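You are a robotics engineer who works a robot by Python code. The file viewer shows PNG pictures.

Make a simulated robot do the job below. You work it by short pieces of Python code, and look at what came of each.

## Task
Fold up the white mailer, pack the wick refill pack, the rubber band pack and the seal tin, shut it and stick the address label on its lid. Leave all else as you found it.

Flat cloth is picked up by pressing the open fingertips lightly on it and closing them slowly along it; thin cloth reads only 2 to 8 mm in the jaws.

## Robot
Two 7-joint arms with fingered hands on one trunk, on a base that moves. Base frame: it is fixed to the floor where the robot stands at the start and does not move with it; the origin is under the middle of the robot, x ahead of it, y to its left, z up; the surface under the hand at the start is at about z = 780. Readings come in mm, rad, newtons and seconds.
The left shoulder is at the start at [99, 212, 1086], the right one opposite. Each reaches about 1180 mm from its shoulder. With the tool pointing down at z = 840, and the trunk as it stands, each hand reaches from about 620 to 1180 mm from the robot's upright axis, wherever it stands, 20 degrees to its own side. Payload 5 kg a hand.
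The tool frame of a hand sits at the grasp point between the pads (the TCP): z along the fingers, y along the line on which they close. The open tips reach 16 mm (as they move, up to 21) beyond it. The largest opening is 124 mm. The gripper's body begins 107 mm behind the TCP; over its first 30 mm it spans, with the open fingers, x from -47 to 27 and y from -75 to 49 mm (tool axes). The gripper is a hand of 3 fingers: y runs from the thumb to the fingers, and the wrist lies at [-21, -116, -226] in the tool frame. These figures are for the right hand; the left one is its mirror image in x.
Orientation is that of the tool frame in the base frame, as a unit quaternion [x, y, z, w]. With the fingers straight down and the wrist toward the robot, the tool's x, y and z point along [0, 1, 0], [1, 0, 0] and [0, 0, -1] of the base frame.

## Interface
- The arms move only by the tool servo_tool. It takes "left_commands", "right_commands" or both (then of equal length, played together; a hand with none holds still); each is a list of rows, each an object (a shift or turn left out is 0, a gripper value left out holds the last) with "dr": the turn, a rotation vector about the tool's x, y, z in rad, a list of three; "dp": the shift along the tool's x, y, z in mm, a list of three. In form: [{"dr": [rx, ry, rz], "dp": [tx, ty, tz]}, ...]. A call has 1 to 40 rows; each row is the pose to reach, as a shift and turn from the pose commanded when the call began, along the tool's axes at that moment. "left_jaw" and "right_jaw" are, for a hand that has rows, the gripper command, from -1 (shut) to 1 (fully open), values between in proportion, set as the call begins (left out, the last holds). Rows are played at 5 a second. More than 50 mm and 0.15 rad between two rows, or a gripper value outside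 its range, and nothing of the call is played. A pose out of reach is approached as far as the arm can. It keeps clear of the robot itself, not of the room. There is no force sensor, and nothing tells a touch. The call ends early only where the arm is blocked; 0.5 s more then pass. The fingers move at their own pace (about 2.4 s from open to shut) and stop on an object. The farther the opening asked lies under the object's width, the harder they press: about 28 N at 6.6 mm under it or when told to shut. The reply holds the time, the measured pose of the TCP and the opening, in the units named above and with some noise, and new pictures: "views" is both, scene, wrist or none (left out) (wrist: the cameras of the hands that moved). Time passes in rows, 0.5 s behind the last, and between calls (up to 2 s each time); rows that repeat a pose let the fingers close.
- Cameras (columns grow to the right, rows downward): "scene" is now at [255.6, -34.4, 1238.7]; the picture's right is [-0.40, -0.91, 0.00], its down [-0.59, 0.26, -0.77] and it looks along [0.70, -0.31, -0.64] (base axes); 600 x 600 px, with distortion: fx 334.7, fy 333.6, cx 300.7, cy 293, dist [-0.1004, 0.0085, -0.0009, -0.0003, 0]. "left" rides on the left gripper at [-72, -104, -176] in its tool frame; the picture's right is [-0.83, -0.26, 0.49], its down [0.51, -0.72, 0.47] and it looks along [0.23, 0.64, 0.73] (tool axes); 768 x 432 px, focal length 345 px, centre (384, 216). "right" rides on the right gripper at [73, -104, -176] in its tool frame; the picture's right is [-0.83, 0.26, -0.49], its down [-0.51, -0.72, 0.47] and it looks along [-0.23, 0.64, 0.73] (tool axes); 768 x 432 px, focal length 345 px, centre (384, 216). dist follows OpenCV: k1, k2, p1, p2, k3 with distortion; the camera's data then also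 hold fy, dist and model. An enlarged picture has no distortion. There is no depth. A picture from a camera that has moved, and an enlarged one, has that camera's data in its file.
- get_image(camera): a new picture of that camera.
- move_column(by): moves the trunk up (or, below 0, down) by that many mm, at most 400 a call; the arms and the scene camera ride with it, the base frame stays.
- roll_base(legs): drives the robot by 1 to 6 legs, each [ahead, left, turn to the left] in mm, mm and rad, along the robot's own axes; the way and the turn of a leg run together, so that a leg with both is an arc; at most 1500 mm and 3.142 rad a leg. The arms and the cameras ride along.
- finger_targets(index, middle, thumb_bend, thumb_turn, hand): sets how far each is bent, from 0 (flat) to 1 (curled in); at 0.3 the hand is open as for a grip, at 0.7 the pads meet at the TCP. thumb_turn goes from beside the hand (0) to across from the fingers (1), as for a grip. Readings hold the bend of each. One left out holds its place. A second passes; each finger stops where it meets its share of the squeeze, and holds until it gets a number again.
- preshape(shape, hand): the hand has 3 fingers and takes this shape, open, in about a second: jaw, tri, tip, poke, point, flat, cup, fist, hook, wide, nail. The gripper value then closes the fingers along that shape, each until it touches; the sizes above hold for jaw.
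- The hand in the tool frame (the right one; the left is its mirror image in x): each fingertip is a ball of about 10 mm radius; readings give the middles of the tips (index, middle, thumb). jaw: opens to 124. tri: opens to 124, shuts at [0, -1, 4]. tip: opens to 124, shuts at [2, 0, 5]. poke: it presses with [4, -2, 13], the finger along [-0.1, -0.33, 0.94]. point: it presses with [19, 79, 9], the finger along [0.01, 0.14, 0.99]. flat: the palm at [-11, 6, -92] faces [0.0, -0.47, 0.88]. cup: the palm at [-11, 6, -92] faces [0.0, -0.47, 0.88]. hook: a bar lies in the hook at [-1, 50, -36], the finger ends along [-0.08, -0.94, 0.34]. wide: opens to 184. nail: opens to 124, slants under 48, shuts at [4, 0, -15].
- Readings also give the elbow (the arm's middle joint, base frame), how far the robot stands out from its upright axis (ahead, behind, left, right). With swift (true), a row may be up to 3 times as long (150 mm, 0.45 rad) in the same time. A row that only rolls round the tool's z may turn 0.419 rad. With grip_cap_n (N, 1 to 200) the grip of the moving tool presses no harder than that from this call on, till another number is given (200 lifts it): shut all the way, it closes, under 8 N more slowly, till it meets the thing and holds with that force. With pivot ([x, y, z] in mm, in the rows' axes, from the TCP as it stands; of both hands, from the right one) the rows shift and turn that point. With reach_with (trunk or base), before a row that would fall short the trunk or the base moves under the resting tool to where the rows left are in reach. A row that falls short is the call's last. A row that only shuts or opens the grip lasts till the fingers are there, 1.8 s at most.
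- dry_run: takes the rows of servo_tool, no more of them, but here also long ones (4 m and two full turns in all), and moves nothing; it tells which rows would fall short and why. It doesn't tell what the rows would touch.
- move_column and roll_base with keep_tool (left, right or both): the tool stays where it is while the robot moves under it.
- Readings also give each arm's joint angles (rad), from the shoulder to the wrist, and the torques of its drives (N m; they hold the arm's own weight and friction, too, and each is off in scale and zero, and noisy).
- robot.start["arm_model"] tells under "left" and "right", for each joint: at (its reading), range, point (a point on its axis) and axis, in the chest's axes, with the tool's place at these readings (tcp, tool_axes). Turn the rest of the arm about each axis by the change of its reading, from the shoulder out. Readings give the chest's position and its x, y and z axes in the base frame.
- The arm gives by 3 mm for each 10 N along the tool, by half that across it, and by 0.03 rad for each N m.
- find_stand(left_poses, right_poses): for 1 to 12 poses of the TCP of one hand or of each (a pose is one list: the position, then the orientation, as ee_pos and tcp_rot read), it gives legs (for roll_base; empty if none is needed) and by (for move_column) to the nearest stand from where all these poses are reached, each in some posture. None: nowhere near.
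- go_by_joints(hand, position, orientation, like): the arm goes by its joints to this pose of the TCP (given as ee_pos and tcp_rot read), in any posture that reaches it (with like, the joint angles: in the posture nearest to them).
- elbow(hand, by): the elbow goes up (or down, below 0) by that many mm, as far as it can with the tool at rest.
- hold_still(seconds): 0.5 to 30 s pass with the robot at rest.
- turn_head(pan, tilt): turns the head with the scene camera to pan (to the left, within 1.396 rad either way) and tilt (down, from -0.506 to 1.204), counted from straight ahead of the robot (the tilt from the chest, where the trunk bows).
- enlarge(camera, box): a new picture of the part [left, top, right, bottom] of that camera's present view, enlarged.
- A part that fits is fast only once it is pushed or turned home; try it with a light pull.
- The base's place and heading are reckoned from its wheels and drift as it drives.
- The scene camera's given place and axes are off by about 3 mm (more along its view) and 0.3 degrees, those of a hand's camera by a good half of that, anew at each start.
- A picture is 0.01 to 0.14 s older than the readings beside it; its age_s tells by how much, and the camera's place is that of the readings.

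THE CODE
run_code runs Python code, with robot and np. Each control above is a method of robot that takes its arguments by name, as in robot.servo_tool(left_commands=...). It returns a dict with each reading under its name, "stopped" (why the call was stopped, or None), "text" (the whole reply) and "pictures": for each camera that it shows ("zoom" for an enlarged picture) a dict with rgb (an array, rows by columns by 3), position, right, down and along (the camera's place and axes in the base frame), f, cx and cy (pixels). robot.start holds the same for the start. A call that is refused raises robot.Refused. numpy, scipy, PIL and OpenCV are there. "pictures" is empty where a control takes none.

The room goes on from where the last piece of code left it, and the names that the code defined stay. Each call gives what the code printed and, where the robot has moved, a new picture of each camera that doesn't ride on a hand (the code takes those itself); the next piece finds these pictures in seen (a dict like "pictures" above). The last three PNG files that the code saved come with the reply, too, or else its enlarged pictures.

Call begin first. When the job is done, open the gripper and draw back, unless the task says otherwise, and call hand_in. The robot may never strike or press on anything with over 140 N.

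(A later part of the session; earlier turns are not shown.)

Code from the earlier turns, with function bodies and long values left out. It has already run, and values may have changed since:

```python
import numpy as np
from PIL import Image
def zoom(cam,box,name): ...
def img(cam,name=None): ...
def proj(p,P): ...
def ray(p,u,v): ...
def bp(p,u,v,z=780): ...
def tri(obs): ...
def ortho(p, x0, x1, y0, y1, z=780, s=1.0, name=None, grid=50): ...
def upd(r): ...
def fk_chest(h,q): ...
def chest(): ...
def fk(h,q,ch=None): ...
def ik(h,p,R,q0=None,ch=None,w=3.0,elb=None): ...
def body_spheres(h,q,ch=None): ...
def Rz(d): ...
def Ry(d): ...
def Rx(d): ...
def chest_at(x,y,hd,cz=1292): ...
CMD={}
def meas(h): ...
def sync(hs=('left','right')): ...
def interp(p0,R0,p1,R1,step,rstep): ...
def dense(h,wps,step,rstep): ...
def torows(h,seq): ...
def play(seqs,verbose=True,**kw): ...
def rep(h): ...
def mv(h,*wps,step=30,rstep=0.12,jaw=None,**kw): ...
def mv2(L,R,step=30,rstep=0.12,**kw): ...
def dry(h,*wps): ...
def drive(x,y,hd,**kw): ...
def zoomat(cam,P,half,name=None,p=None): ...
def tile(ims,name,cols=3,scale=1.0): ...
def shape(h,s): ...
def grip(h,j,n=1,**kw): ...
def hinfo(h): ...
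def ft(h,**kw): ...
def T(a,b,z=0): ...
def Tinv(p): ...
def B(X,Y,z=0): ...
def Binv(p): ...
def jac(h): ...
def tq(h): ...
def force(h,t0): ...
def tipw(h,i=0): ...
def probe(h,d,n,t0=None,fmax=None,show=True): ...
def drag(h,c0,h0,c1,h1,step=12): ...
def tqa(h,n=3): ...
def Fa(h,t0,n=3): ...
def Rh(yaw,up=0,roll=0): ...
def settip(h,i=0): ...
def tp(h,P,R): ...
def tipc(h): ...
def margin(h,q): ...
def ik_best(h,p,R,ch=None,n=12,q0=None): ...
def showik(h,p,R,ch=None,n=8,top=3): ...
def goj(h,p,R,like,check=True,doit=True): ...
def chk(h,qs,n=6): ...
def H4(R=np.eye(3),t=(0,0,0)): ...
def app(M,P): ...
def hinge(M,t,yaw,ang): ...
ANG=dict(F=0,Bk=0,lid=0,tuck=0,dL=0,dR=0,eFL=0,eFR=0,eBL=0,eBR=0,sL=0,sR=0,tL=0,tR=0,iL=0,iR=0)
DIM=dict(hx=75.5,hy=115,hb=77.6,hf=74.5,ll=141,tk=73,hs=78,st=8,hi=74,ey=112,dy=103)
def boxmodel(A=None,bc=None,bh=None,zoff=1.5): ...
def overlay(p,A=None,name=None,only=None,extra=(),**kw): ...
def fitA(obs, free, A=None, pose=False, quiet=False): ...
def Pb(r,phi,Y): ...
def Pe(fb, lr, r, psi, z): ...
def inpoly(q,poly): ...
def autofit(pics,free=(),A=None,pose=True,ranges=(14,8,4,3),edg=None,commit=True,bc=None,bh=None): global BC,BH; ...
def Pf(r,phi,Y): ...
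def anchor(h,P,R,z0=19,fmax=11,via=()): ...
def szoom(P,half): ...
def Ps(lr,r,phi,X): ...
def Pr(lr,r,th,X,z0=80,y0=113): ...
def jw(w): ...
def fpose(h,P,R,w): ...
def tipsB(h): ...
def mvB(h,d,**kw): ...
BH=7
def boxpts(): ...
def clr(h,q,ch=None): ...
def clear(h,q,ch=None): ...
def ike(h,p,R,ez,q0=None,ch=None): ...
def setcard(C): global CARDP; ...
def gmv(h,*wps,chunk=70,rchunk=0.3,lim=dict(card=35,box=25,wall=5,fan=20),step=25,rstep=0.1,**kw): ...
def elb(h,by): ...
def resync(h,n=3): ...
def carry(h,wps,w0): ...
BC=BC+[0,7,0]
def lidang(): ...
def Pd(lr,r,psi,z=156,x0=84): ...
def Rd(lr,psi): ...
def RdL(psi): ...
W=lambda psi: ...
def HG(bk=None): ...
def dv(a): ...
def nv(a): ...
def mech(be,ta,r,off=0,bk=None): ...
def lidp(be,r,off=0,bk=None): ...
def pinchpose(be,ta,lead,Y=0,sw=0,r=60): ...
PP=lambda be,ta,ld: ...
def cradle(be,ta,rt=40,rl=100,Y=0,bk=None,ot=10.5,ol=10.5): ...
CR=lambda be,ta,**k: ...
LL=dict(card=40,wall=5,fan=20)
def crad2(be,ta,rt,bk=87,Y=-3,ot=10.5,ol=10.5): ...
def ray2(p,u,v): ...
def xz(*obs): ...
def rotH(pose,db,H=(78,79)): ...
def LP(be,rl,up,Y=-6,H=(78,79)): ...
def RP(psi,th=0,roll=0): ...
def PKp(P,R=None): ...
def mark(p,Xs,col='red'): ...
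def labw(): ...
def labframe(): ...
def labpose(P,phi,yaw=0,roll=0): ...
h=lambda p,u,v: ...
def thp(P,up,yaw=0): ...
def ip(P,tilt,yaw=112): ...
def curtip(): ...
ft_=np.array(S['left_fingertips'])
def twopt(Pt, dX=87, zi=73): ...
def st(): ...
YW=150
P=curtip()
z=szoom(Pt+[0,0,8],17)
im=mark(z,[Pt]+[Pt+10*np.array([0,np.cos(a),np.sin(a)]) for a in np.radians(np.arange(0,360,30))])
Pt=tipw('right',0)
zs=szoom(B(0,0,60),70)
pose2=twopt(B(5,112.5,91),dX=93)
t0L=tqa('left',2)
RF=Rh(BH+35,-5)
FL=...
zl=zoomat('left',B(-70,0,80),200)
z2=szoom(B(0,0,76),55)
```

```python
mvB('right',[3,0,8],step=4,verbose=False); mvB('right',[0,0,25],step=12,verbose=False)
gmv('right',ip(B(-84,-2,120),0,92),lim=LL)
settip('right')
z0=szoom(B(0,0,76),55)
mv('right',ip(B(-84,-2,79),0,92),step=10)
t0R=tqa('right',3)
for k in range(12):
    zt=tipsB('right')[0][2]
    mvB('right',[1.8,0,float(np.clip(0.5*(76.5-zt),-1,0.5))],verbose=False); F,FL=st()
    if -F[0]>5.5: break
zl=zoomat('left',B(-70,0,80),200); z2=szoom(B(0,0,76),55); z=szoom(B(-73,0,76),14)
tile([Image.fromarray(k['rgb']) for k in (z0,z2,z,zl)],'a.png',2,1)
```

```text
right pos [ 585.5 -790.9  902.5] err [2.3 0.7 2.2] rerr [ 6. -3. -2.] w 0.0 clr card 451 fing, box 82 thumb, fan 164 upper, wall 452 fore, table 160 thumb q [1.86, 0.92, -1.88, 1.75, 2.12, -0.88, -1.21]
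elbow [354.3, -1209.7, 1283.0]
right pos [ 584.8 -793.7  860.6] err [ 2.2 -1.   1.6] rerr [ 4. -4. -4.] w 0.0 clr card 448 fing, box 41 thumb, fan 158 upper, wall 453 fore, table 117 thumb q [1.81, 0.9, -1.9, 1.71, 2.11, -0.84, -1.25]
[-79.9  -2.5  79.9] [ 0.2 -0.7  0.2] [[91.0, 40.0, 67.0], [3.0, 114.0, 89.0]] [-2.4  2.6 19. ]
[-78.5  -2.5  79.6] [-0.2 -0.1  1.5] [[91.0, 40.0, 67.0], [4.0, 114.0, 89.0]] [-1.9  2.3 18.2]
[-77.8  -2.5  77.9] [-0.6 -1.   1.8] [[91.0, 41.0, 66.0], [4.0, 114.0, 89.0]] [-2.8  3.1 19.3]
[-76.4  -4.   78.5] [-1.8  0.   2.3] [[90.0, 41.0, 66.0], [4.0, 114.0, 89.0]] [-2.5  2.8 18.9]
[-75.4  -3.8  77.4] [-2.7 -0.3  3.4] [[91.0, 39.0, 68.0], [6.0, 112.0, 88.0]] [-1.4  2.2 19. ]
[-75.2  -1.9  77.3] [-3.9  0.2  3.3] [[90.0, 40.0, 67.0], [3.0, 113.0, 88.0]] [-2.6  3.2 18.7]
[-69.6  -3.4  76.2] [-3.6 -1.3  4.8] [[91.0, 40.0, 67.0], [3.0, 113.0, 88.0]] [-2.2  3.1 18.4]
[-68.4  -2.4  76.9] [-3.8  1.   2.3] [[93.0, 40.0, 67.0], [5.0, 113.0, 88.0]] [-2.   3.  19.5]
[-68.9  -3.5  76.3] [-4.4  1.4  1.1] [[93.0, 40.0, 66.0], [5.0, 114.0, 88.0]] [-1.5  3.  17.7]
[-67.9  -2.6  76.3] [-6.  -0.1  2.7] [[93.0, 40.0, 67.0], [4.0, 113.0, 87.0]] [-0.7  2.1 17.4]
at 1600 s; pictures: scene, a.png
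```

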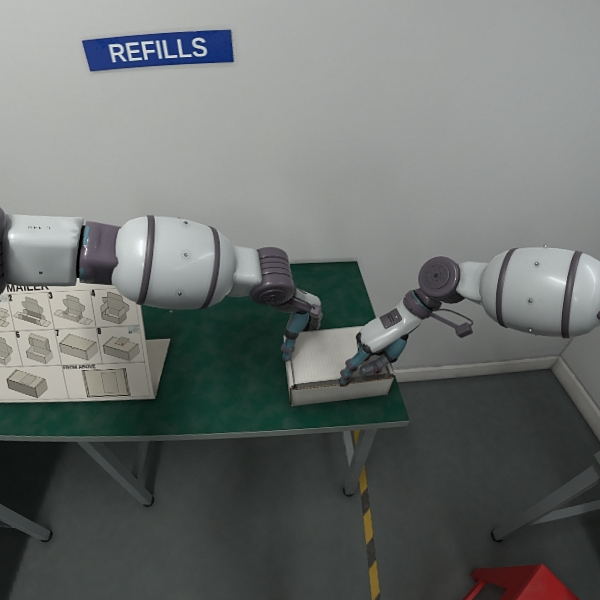

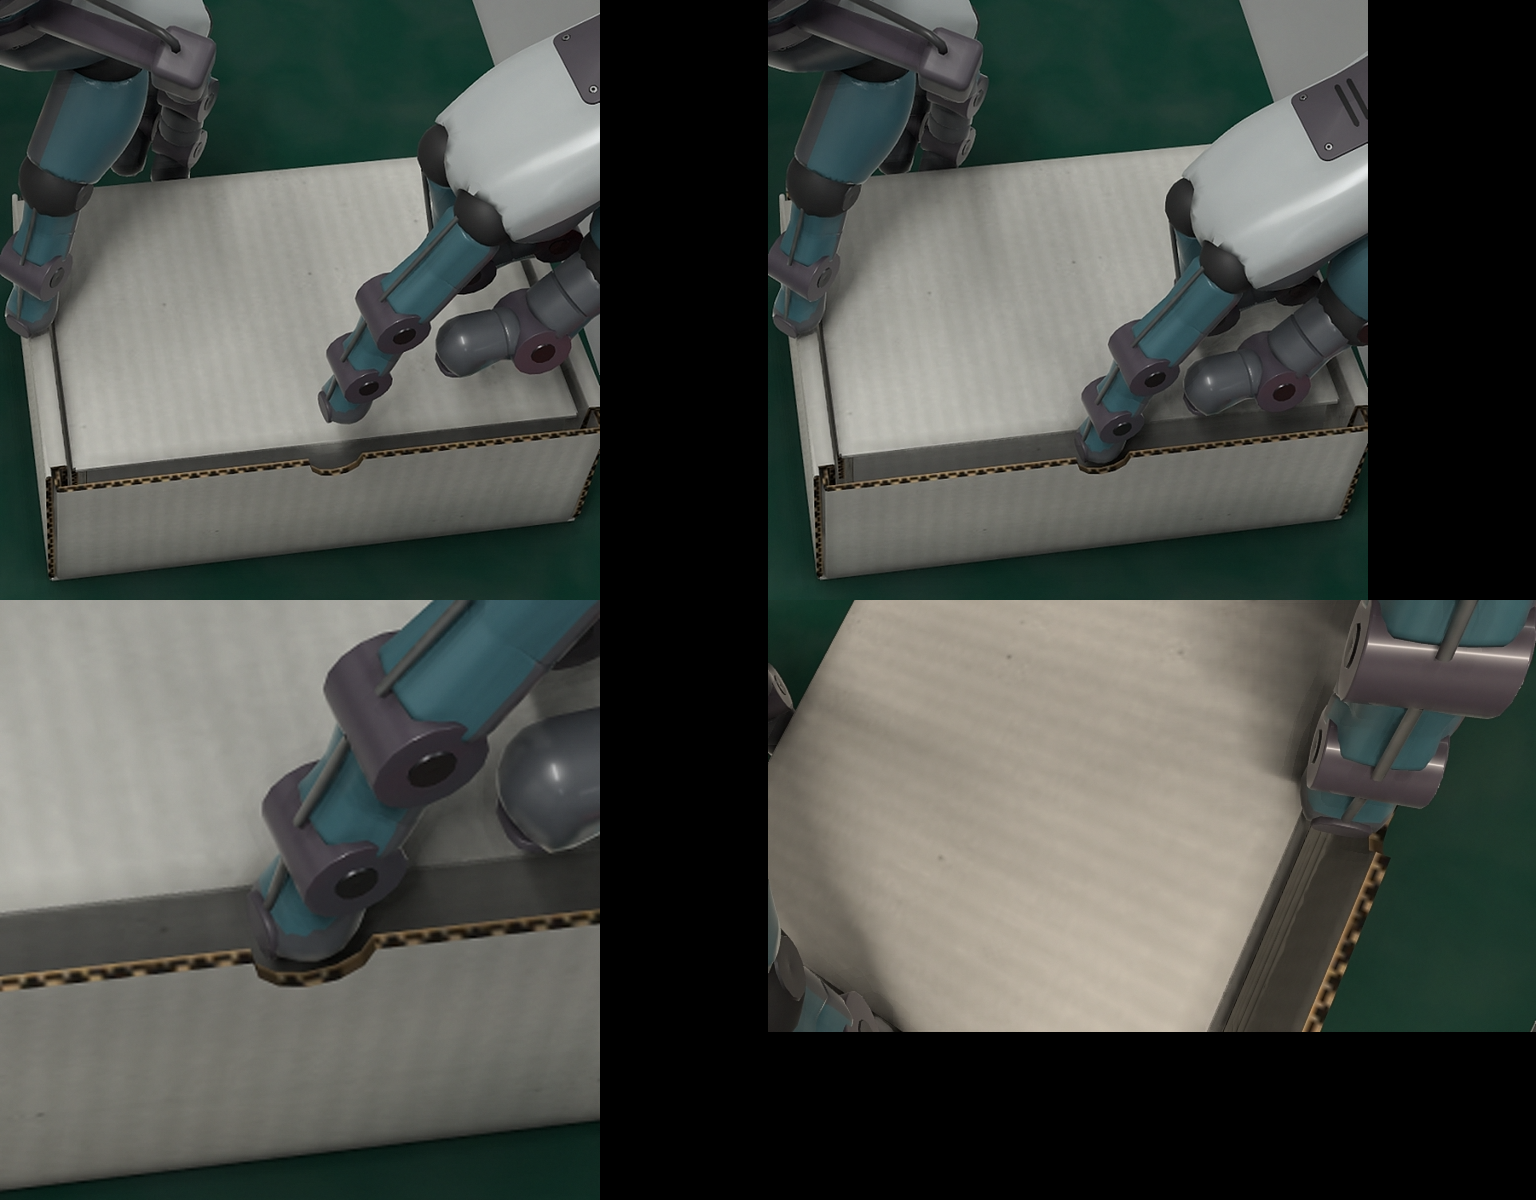

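```python
mvB('right',[-2.5,0,0],verbose=False); st()
for k in range(7):
    mvB('right',[-0.3,0,-2],verbose=False); F,FL=st()
    if F[2]>8: break
for k in range(6):
    mvB('right',[1.5,0,0],verbose=False); F,FL=st()
    if -F[0]>8: break
ims=[Image.fromarray(szoom(B(-50,20,76),40)['rgb'])]
for k in range(6):
    mvB('right',[0.2,0,2.5],verbose=False); F,FL=st()
ims+=[Image.fromarray(szoom(B(-20,0,76),55)['rgb']),Image.fromarray(zoomat('left',B(-70,0,80),250)['rgb'])]
tile(ims,'a.png',2,1)
```

```text
[-69.2  -2.9  78.1] [-4.6 -0.7  3.5] [[92.0, 40.0, 66.0], [4.0, 113.0, 87.0]] [-1.5  2.5 18.6]
[-69.2  -3.3  78.3] [-5.2  0.4  4.3] [[93.0, 40.0, 66.0], [6.0, 113.0, 87.0]] [-1.2  2.8 18.6]
[-70.1  -1.9  75.3] [-4.8 -0.1  6.5] [[92.0, 39.0, 66.0], [5.0, 113.0, 88.0]] [-1.   3.3 17.8]
[-69.9  -3.3  73.4] [-4.4  1.3  6.2] [[92.0, 39.0, 65.0], [5.0, 113.0, 88.0]] [-0.4  2.  17.2]
[-70.2  -2.7  73.7] [-3.5 -0.7 11.4] [[92.0, 40.0, 67.0], [5.0, 113.0, 88.0]] [-0.6  2.5 17.7]
[-69.8  -2.1  72.5] [-5.   0.6  9.3] [[93.0, 40.0, 67.0], [5.0, 113.0, 88.0]] [-0.8  2.7 17.9]
[-69.3  -2.6  72.9] [-6.2  1.7  7.4] [[92.0, 39.0, 67.0], [5.0, 113.0, 88.0]] [-0.8  3.  17.4]
[-68.1  -2.5  73. ] [-7.9  0.9  9.8] [[92.0, 40.0, 68.0], [5.0, 113.0, 88.0]] [-1.2  2.9 17.8]
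[-68.5  -3.1  71.3] [-10.1   1.    7.6] [[93.0, 41.0, 68.0], [5.0, 114.0, 88.0]] [-0.4  2.7 18.5]
[-68.9  -3.3  72.4] [-10.7   1.1   5.6] [[93.0, 41.0, 67.0], [5.0, 115.0, 87.0]] [-0.2  3.1 16.5]
[-68.4  -4.6  73.2] [-9.1  1.3 -0. ] [[93.0, 40.0, 69.0], [3.0, 114.0, 90.0]] [-0.1  3.  16.8]
[-65.8  -5.5  72.6] [-9.8  0.9 -0.9] [[93.0, 40.0, 69.0], [5.0, 113.0, 89.0]] [ 1.   2.4 18. ]
[-63.8  -7.2  73.9] [-8.3 -1.9 -2.1] [[94.0, 39.0, 68.0], [5.0, 112.0, 90.0]] [ 0.6  3.4 17.7]
[-63.9  -5.2  78.4] [-7.3 -2.1 -1.2] [[94.0, 40.0, 68.0], [5.0, 113.0, 89.0]] [ 1.1  3.1 17.8]
[-64.7  -5.4  79.8] [-7.8 -2.3 -2.8] [[94.0, 40.0, 68.0], [5.0, 113.0, 89.0]] [ 1.4  3.5 17.7]
at 1610 s; pictures: scene, a.png
```

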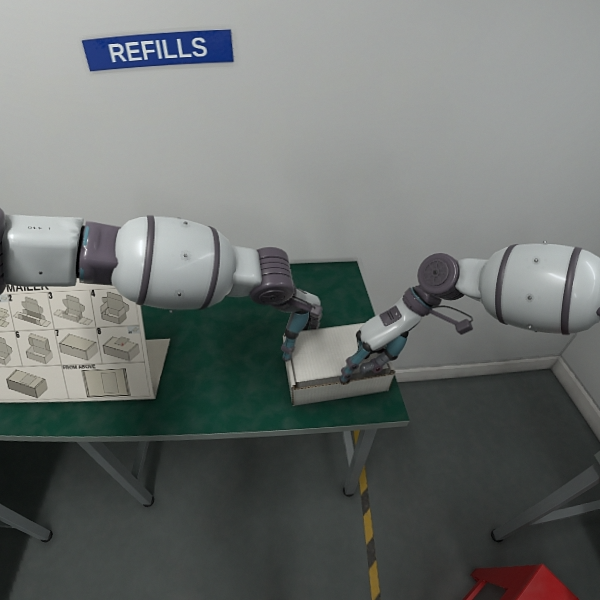

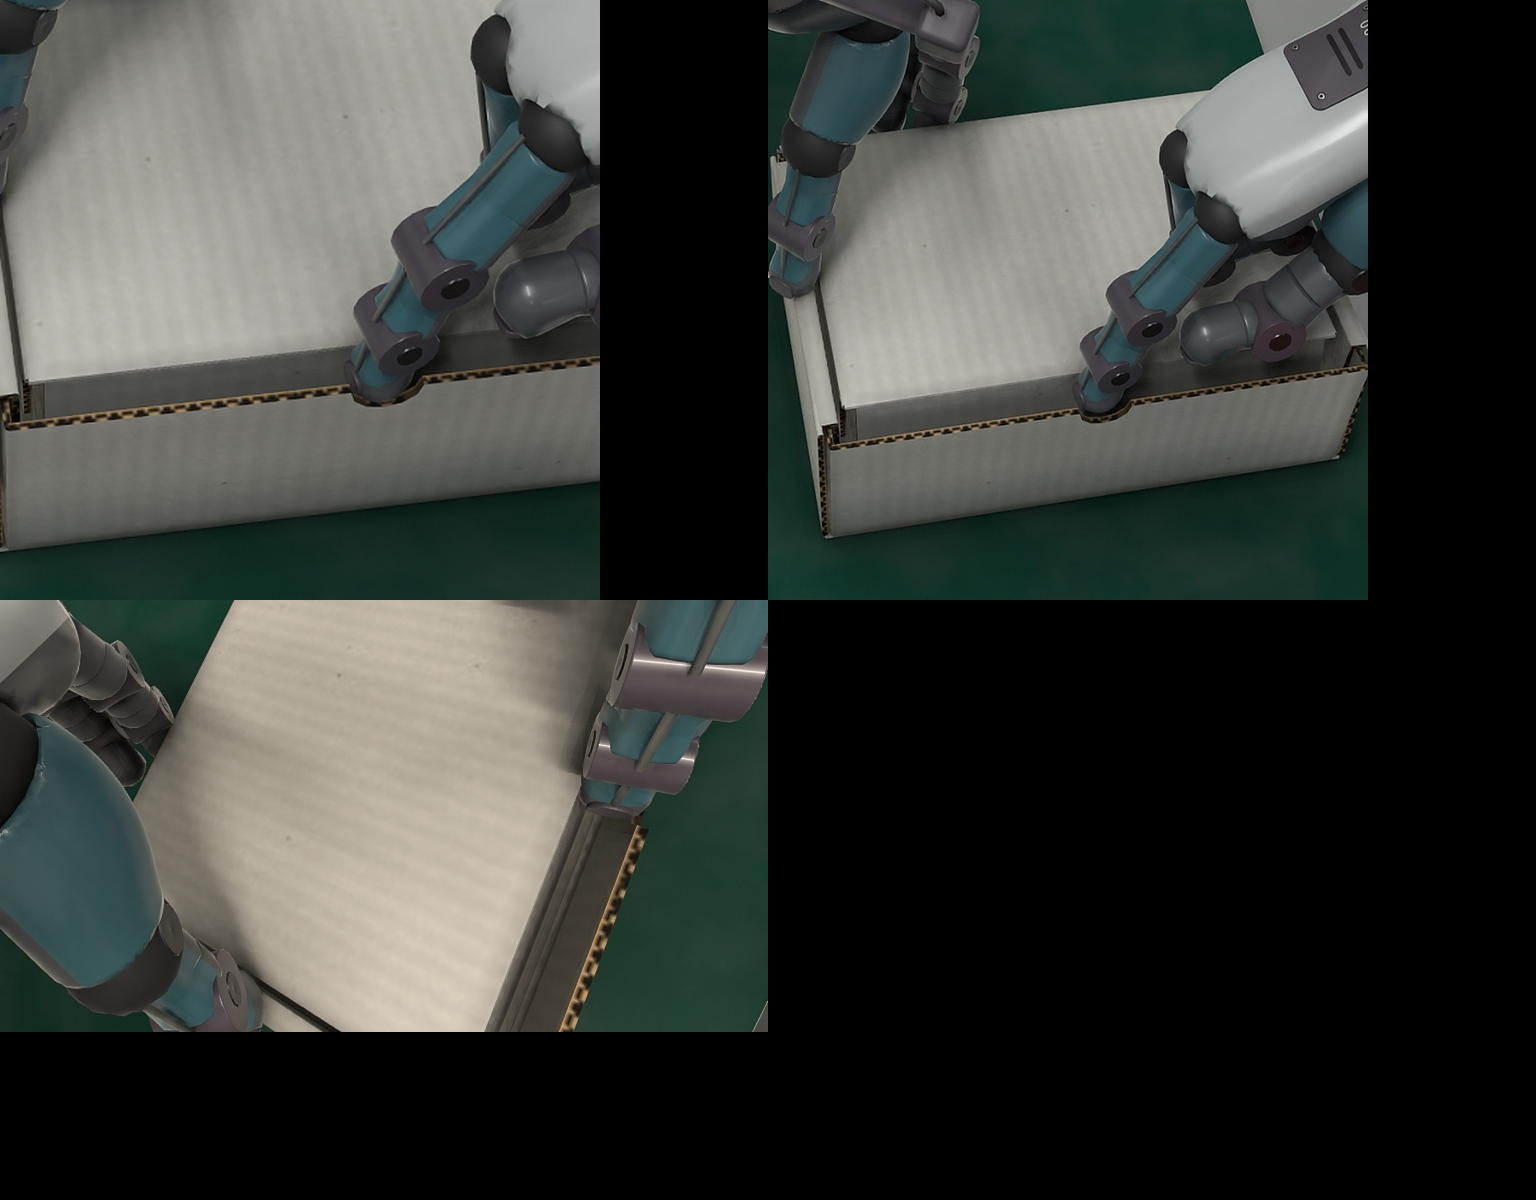

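```python
ims=[]
for k in range(8):
    F=Rz(-BH)@force('right',t0R)
    mvB('right',[0.9 if -F[0]<7 else 0.1,float(np.clip(0.3*F[1],-1,1)),2.5],verbose=False); F,FL=st()
    if k in (3,7): ims+=[Image.fromarray(szoom(B(-20,0,76),60)['rgb']),Image.fromarray(zoomat('left',B(-40,40,80),300)['rgb'])]
tile(ims,'a.png',2,1)
```

```text
[-64.7  -5.   83.3] [-7.3 -3.2 -2. ] [[95.0, 40.0, 68.0], [5.0, 113.0, 89.0]] [ 0.6  3.5 18.6]
[-65.1  -5.4  86. ] [-7.4 -2.6 -3.1] [[94.0, 40.0, 68.0], [5.0, 112.0, 89.0]] [ 0.9  2.8 17.9]
[-64.1  -7.8  88.5] [-7.8 -1.3 -2.1] [[94.0, 38.0, 68.0], [5.0, 113.0, 89.0]] [ 0.7  3.3 18.6]
[-64.   -7.9  91.3] [-7.  -1.5 -2.4] [[94.0, 38.0, 68.0], [5.0, 113.0, 89.0]] [ 1.   3.4 19.1]
[-62.1  -7.6  93.4] [-7.5 -1.4 -1. ] [[94.0, 38.0, 68.0], [5.0, 113.0, 89.0]] [ 1.3  3.1 18.1]
[-63.8  -6.9  96.8] [-7.  -1.1 -0.8] [[95.0, 40.0, 68.0], [5.0, 112.0, 89.0]] [ 1.7  2.4 17.7]
[-62.2  -6.8 100.1] [-8.  -0.2 -0.3] [[94.0, 39.0, 67.0], [5.0, 113.0, 89.0]] [ 1.8  2.8 17.9]
[-64.7  -6.5 100.7] [-8.   0.7 -0.7] [[95.0, 40.0, 67.0], [5.0, 113.0, 89.0]] [ 1.3  2.6 17.9]
at 1615 s; pictures: scene, a.png
```

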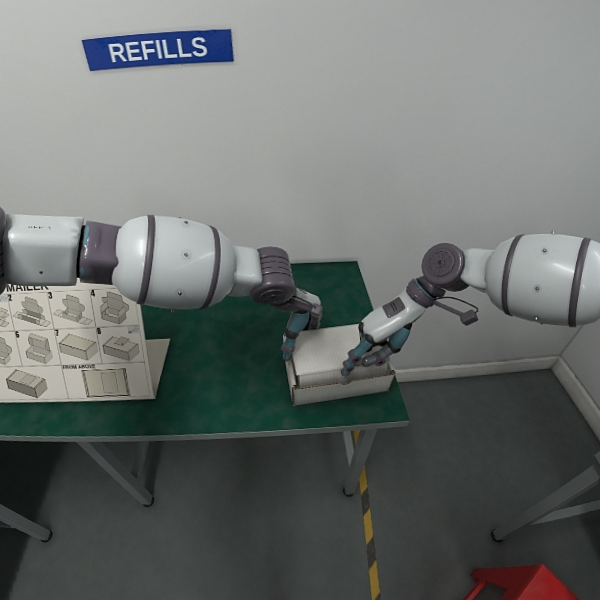

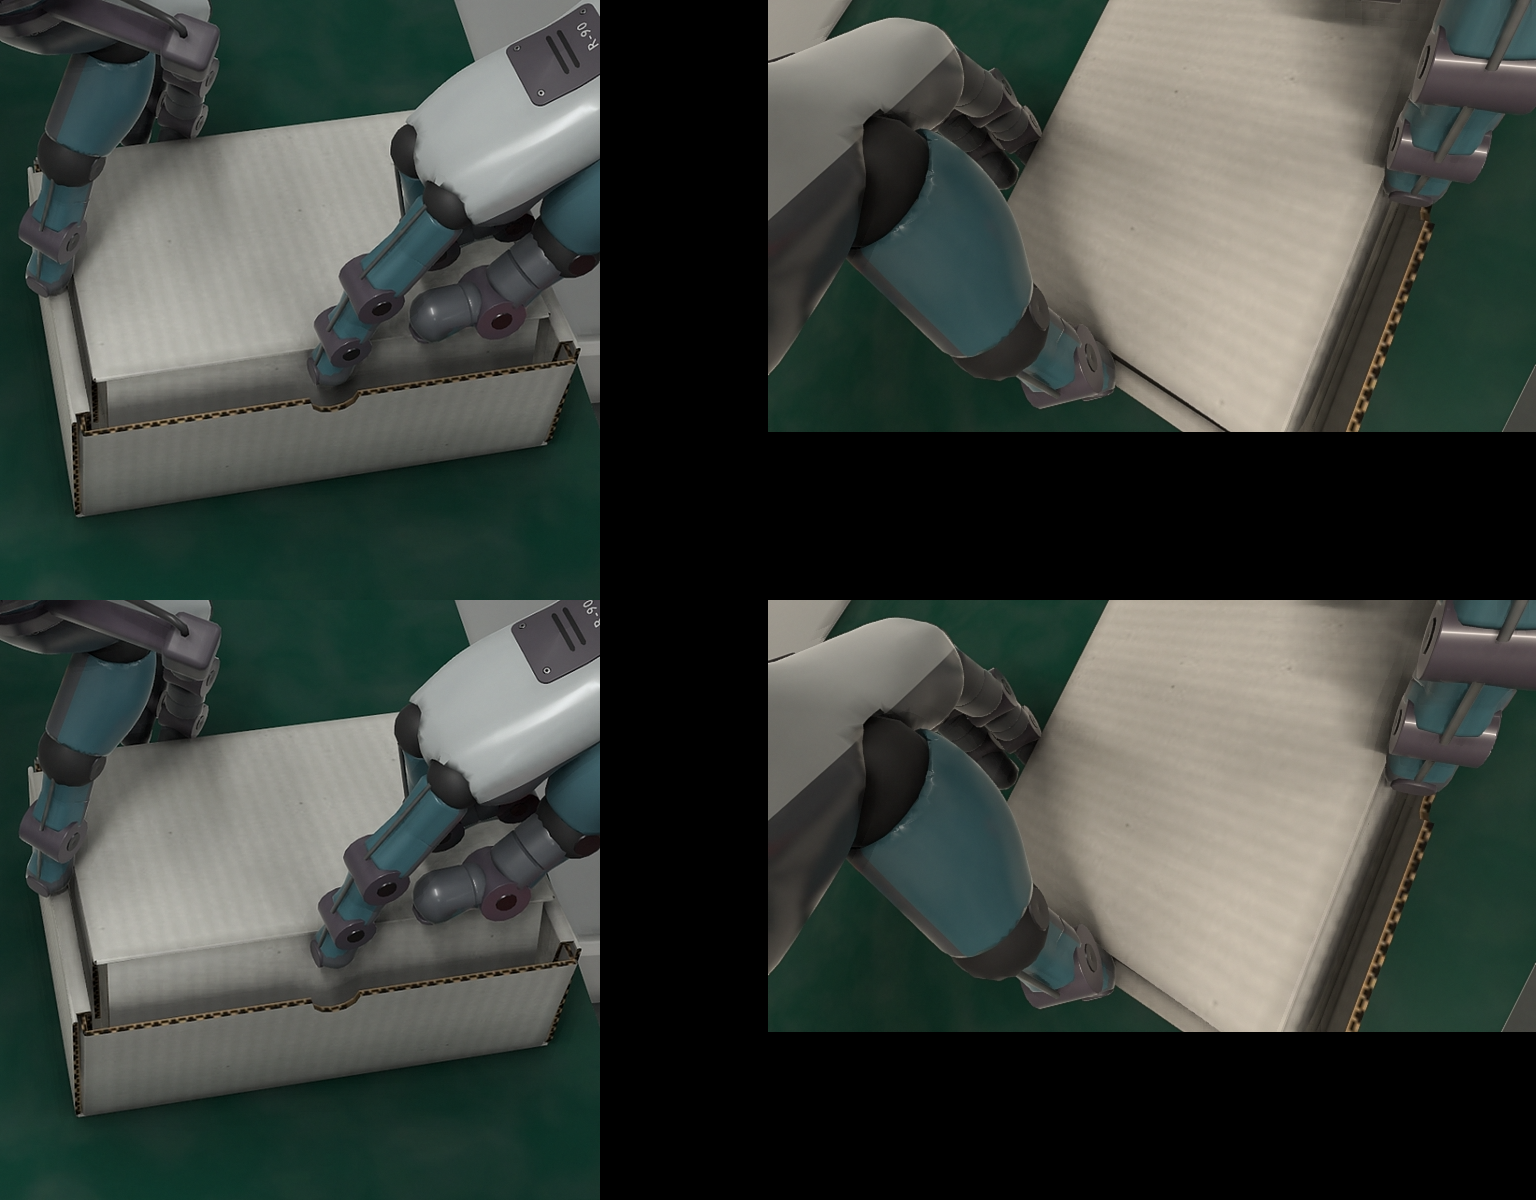

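```python
Hh=np.array([85.,78.]); ims=[]
for k in range(12):
    P=curtip(); v=P[[0,2]]-Hh; r=np.linalg.norm(v); u=v/r; t=np.array([u[1],-u[0]])
    F=Rz(-BH)@force('right',t0R); fr=F[[0,2]]@u
    d=4.5*t-u*(0.9 if fr<6.5 else 0.0)
    mvB('right',[d[0],float(np.clip(0.3*F[1],-1,1)),d[1]],verbose=False); F,FL=st()
    if k in (5,11): ims+=[Image.fromarray(szoom(B(-20,0,90),65)['rgb']),Image.fromarray(img('left')['rgb'])]
    if F[[0,2]]@t<-4.5: print('resist'); break
tile(ims,'a.png',2,1)
```

```text
[-60.8  -6.9 106.7] [-8.4 -0.2  0.3] [[95.0, 40.0, 67.0], [5.0, 112.0, 89.0]] [ 1.4  2.6 18.3]
[-61.5  -6.1 110.9] [-7.3  1.1 -2. ] [[94.0, 41.0, 68.0], [6.0, 114.0, 90.0]] [ 2.1  2.3 18.3]
[-60.3  -6.1 115.2] [-7.7  0.7 -1.4] [[95.0, 41.0, 69.0], [6.0, 114.0, 90.0]] [ 2.2  2.5 17.6]
[-59.8  -8.4 118.1] [-7.6  0.7 -1.4] [[95.0, 41.0, 69.0], [6.0, 114.0, 90.0]] [ 1.8  3.2 18.3]
[-56.4  -6.4 124.5] [-8.1  0.3  0.1] [[95.0, 41.0, 69.0], [6.0, 114.0, 90.0]] [ 1.6  3.7 18.9]
[-55.8  -6.5 129.4] [-7.6  1.2 -2.6] [[95.0, 41.0, 69.0], [6.0, 115.0, 90.0]] [ 2.   3.3 18.3]
resist
at 1618 s; pictures: scene, a.png
```

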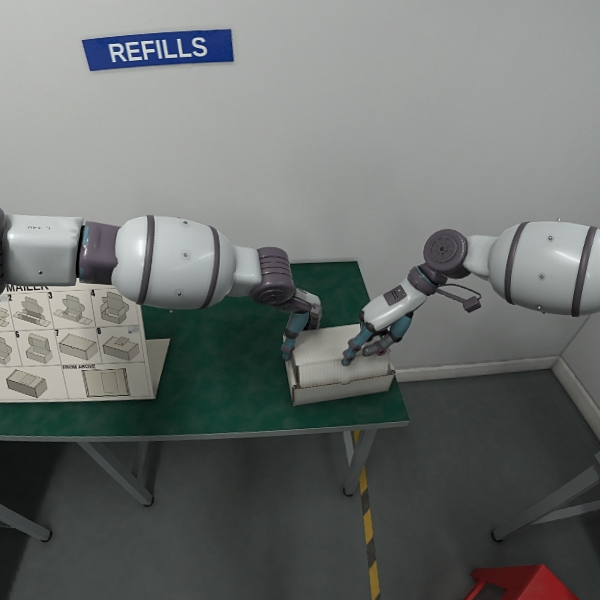

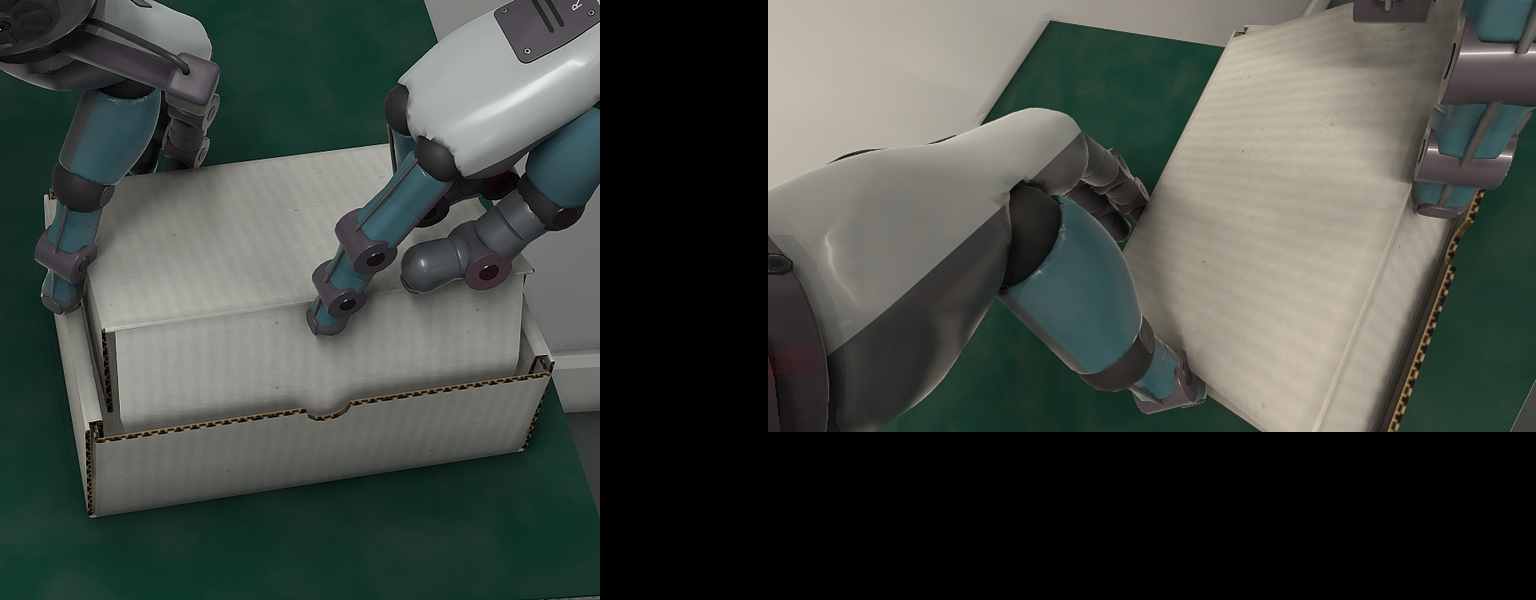

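```python
ims=[]
for k in range(7):
    P=curtip(); v=P[[0,2]]-Hh; r=np.linalg.norm(v); u=v/r; t=np.array([u[1],-u[0]])
    F=Rz(-BH)@force('right',t0R); fr=F[[0,2]]@u
    d=4.5*t-u*(0.9 if fr<6.5 else 0.0)
    mvB('right',[d[0],float(np.clip(0.3*F[1],-1,1)),d[1]],verbose=False); F,FL=st()
    if k in (2,6): ims+=[Image.fromarray(szoom(B(-20,0,90),65)['rgb']),Image.fromarray(img('left')['rgb'])]
    if F[[0,2]]@t<-7.5: print('resist'); break
tile(ims,'a.png',2,1)
```

```text
[-55.3  -7.8 130.3] [-9.5 -0.7 -0.5] [[95.0, 41.0, 69.0], [6.0, 114.0, 91.0]] [ 2.1  3.5 18.1]
[-51.6  -7.2 136.1] [-8.4 -0.7 -0.8] [[95.0, 41.0, 68.0], [5.0, 114.0, 90.0]] [ 2.6  3.8 17.6]
[-50.5  -7.9 140.5] [-8.6  1.3 -2. ] [[94.0, 41.0, 68.0], [6.0, 115.0, 90.0]] [ 3.2  3.8 17.7]
[-48.6  -9.4 145.2] [-9.  -0.5 -1.3] [[95.0, 42.0, 68.0], [7.0, 116.0, 88.0]] [ 4.   3.7 17.4]
[-36.4  -6.9 147.9] [-0.5  0.8 -1.6] [[94.0, 42.0, 67.0], [6.0, 115.0, 89.0]] [ 1.4  4.6 18.2]
[-40.8  -6.3 150.8] [-1.1  0.4 -2.2] [[93.0, 41.0, 67.0], [6.0, 115.0, 88.0]] [ 1.2  4.4 18.6]
[-36.1  -5.9 154.9] [-0.7 -0.5 -2. ] [[94.0, 40.0, 68.0], [6.0, 114.0, 88.0]] [ 0.5  5.4 19.4]
at 1623 s; pictures: scene, a.png
```

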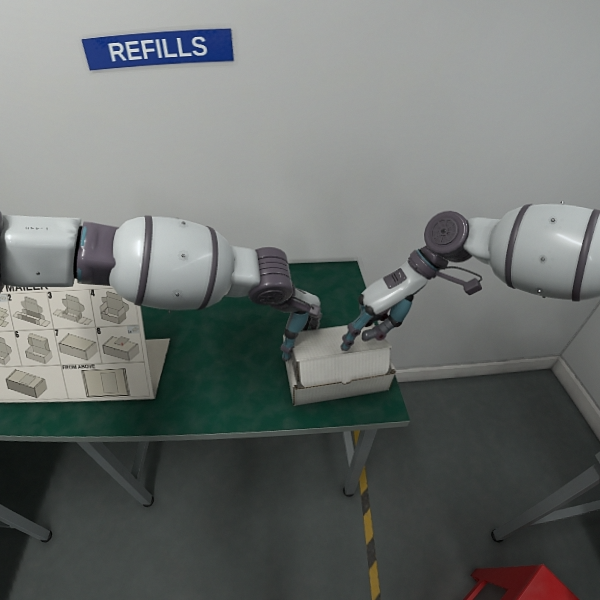

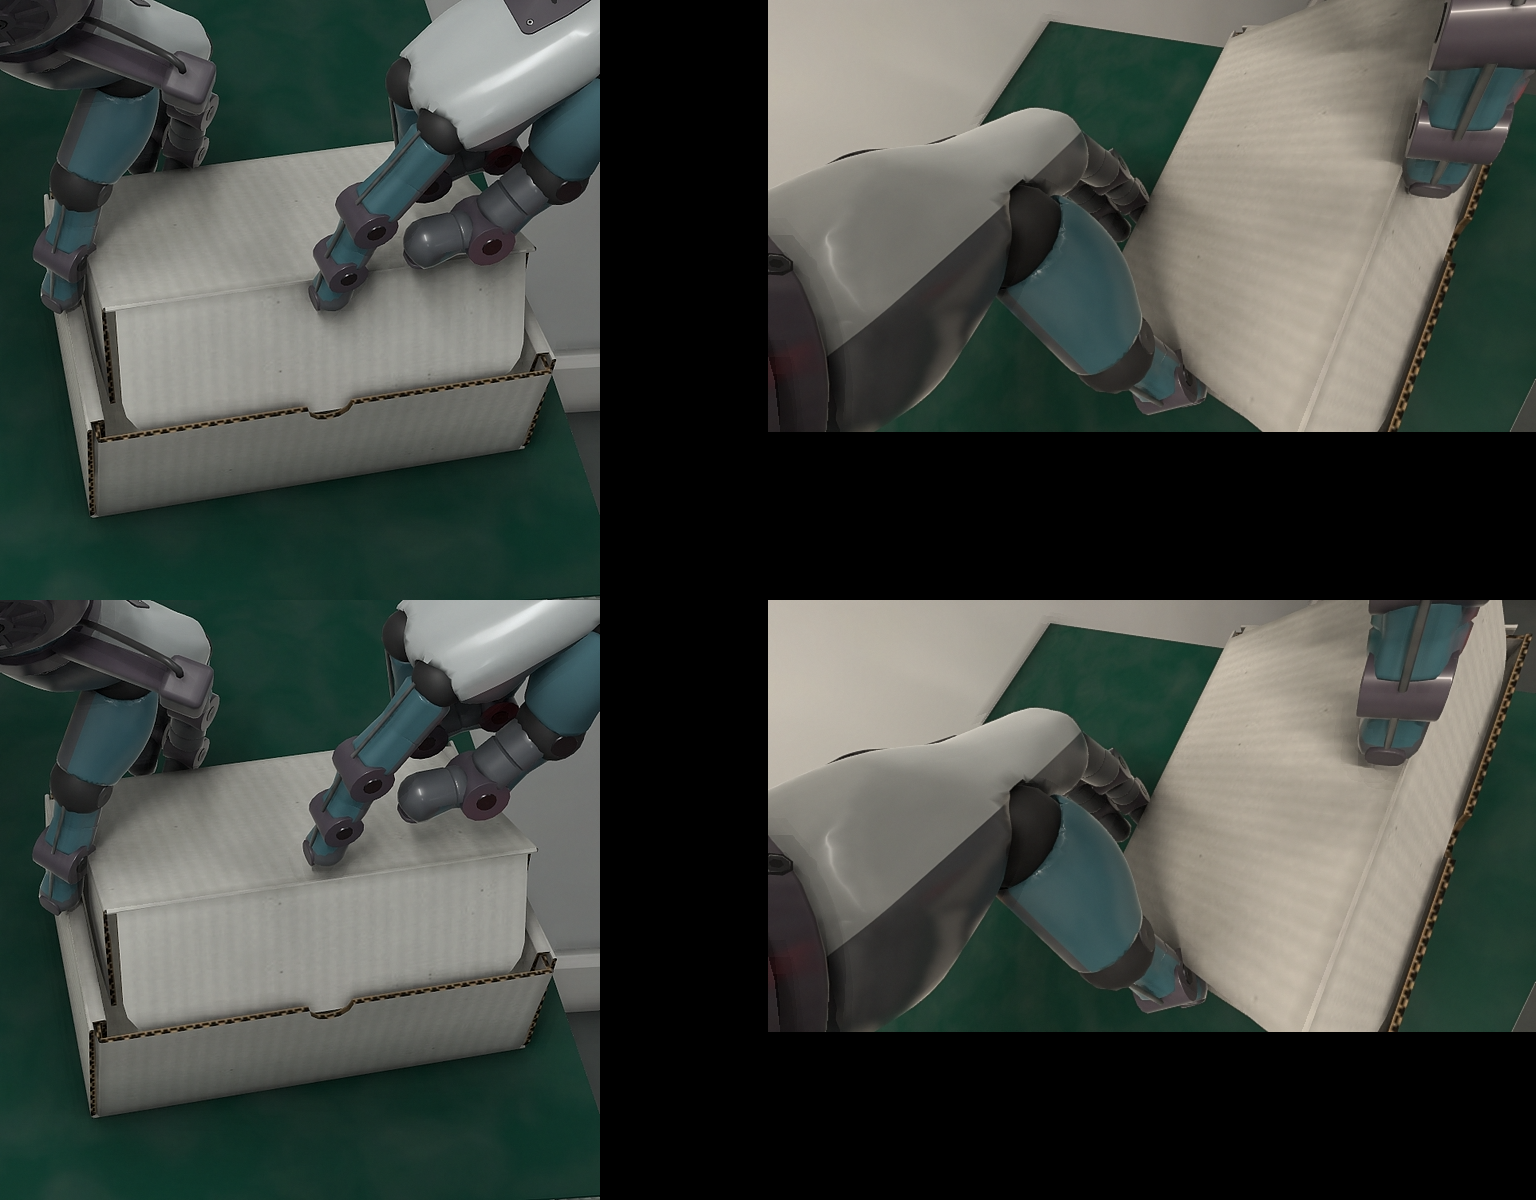

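```python
mvB('right',[-5,0,15],step=8,verbose=False)
mv('right',ip(B(-100,-8,170),15,92),ip(B(-95,-8,118),25,92),step=14,verbose=False)
pI=Binv(tipw('left',0)); print(pI)
def idxp(P,yaw,up): R=Rh(BH+yaw,up); return (np.array(P,float)-R@ft_[0],R)
mv('left',idxp(B(95,41,70),-37,-16),idxp(B(96,35,62),-55,-16),idxp(B(96,15,55),-78,-10),step=6,rstep=0.06)
print(tipsB('left'))
zs=szoom(B(0,0,70),70)
a,x=autofit([zs],['F','lid','tuck'],A=dict(F=84,Bk=85,lid=180-85-23,tuck=86),edg={'front':[0,1,2,3],'sL':[0,1,2,3],'sR':[1],'tuck':[0,6,7],'lid':[0,2]},ranges=(14,10,6,4,3),bh=BH+2)
tile([overlay(zs,only=['front','tL','tR','lid','tuck']),overlay(img('left'),only=['front','tL','back','lid','tuck'])],'a.png',2,1)
```

```text
[93.9 40.5 67.1]
left pos [ 705.7 -619.3  849.3] err [-0.  -2.  -0.5] rerr [-3.  1.  1.] w 95.9 clr card 135 fore, box 30 fing, fan 739 fing, wall 326 wrist, table 99 fing q [1.79, 0.46, -1.84, 1.4, 1.68, -0.78, -0.36]
[[ 95.2  12.1  54.5]
 [117.   16.6  54.3]
 [ 79.  125.6  75.8]]
fit {'F': 86.1, 'lid': 72.0, 'tuck': 144.2} [ 633.  -713.4   13.6] n 160 med 0.64
at 1630 s; pictures: scene, a.png
```

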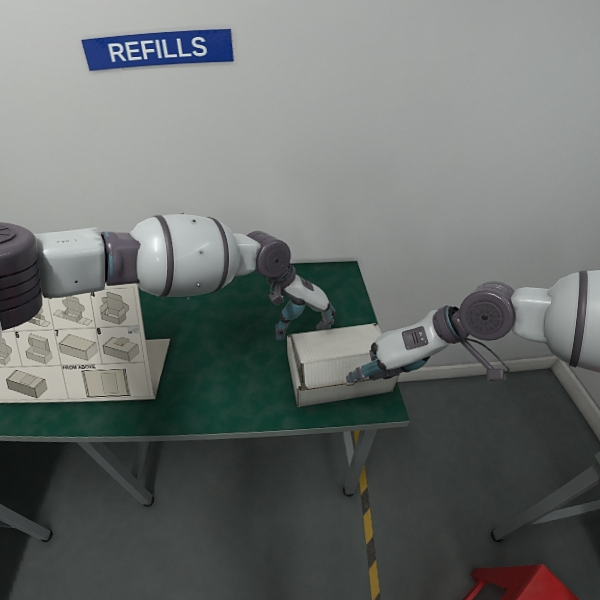

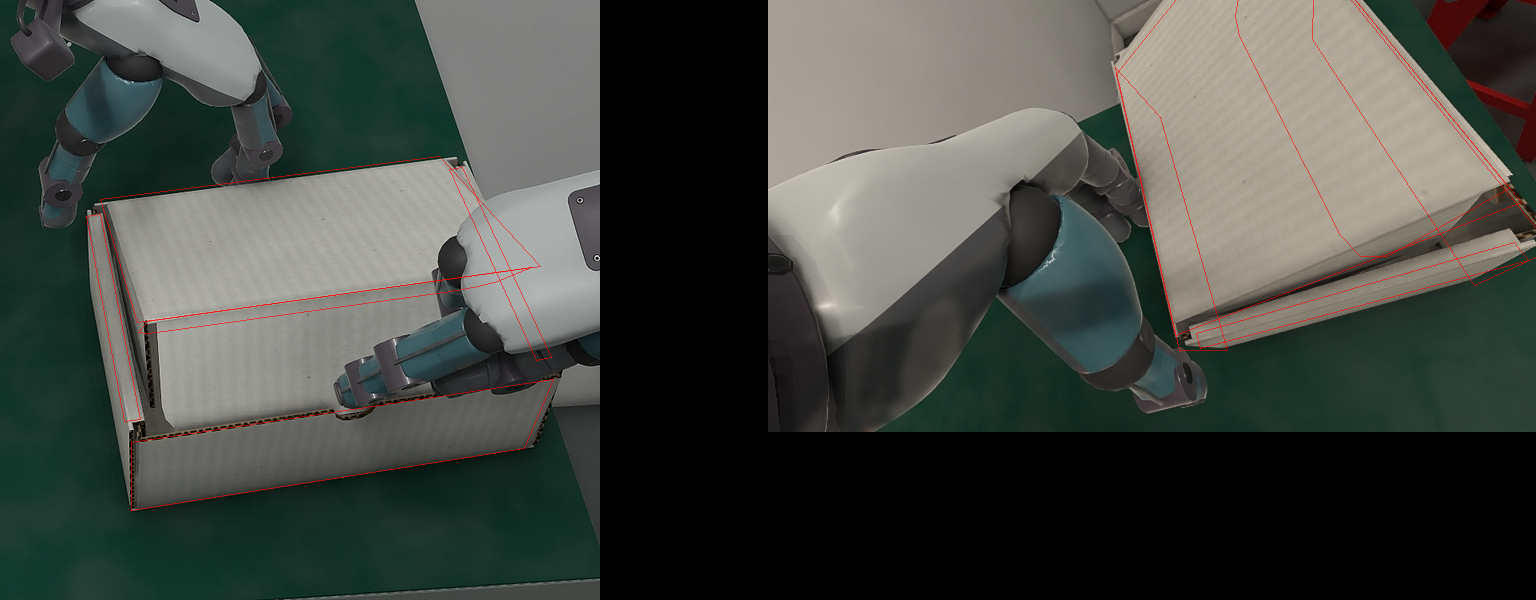

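```python
import inspect
ANG['tuck']=86
print(ANG,DIM,BC,BH)
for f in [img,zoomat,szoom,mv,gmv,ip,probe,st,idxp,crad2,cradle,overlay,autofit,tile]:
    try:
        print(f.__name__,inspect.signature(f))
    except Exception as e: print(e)
print(curtip())
ps=img('scene'); pr=img('right'); pl=img('left')
from PIL import Image
z=szoom(B(0,0,70),140)
print(type(z), z.keys() if isinstance(z,dict) else '')
```

```text
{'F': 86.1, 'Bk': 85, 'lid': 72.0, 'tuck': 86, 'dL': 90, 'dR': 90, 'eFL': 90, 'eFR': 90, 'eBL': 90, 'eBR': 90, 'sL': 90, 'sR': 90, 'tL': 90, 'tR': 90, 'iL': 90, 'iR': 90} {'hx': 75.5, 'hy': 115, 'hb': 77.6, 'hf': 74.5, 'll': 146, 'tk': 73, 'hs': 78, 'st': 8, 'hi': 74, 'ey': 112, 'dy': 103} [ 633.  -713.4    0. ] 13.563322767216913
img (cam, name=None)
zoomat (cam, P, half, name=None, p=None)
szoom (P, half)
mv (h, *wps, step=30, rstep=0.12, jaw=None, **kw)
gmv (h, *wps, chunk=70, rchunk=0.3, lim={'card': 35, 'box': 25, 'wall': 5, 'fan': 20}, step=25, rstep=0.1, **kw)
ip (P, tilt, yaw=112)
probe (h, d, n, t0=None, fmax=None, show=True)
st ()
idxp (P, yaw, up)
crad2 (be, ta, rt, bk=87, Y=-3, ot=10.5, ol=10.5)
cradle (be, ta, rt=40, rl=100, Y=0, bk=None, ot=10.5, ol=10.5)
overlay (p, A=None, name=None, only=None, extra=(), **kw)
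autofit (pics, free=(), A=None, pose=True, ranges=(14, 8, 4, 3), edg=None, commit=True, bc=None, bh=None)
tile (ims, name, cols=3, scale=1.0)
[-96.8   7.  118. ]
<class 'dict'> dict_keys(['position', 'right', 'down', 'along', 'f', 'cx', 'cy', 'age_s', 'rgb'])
at 1630 s; pictures: 2192_zoom.png
```

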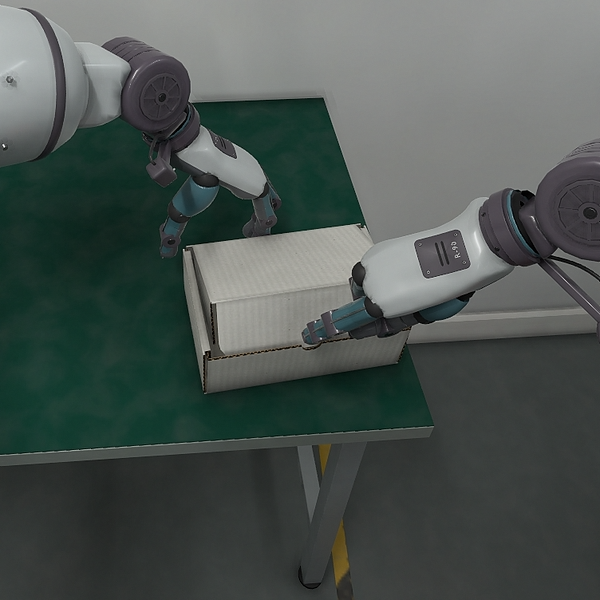

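```python
def sv(p,name): Image.fromarray(p['rgb']).save(name)
sv(pr,'r.png'); sv(pl,'l.png')
z=szoom(B(-20,0,70),75); sv(z,'z.png')
```

```text
at 1630 s; pictures: r.png, l.png, z.png
```

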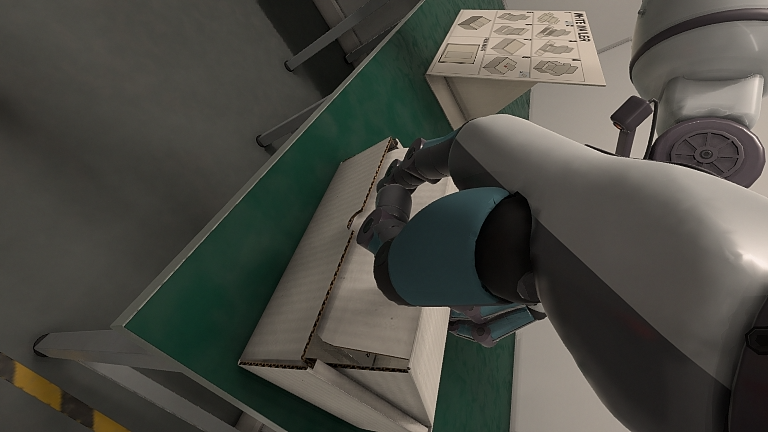

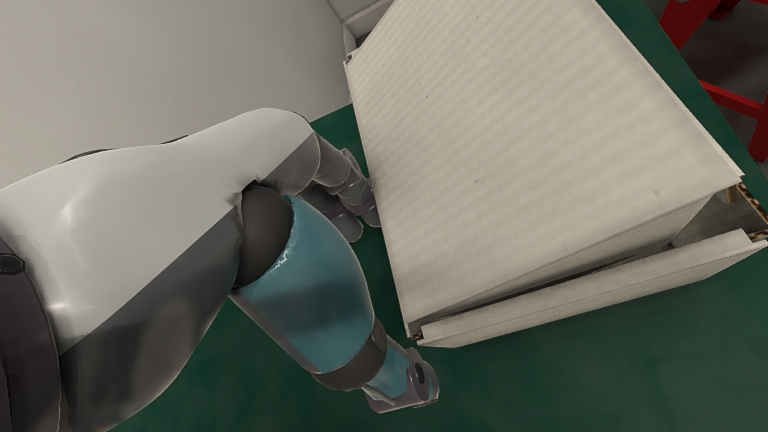

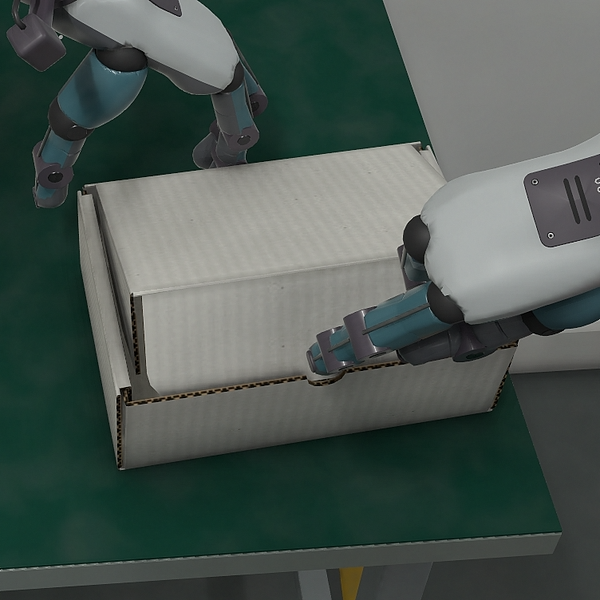

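```python
a=robot.enlarge(camera='right',box=[290,300,430,400])['pictures']['zoom']; sv(a,'a.png')
b=robot.enlarge(camera='left',box=[620,150,768,280])['pictures']['zoom']; sv(b,'b.png')
overlay(z,ANG,'c.png')
```

```text
at 1630 s; pictures: a.png, b.png, c.png
```

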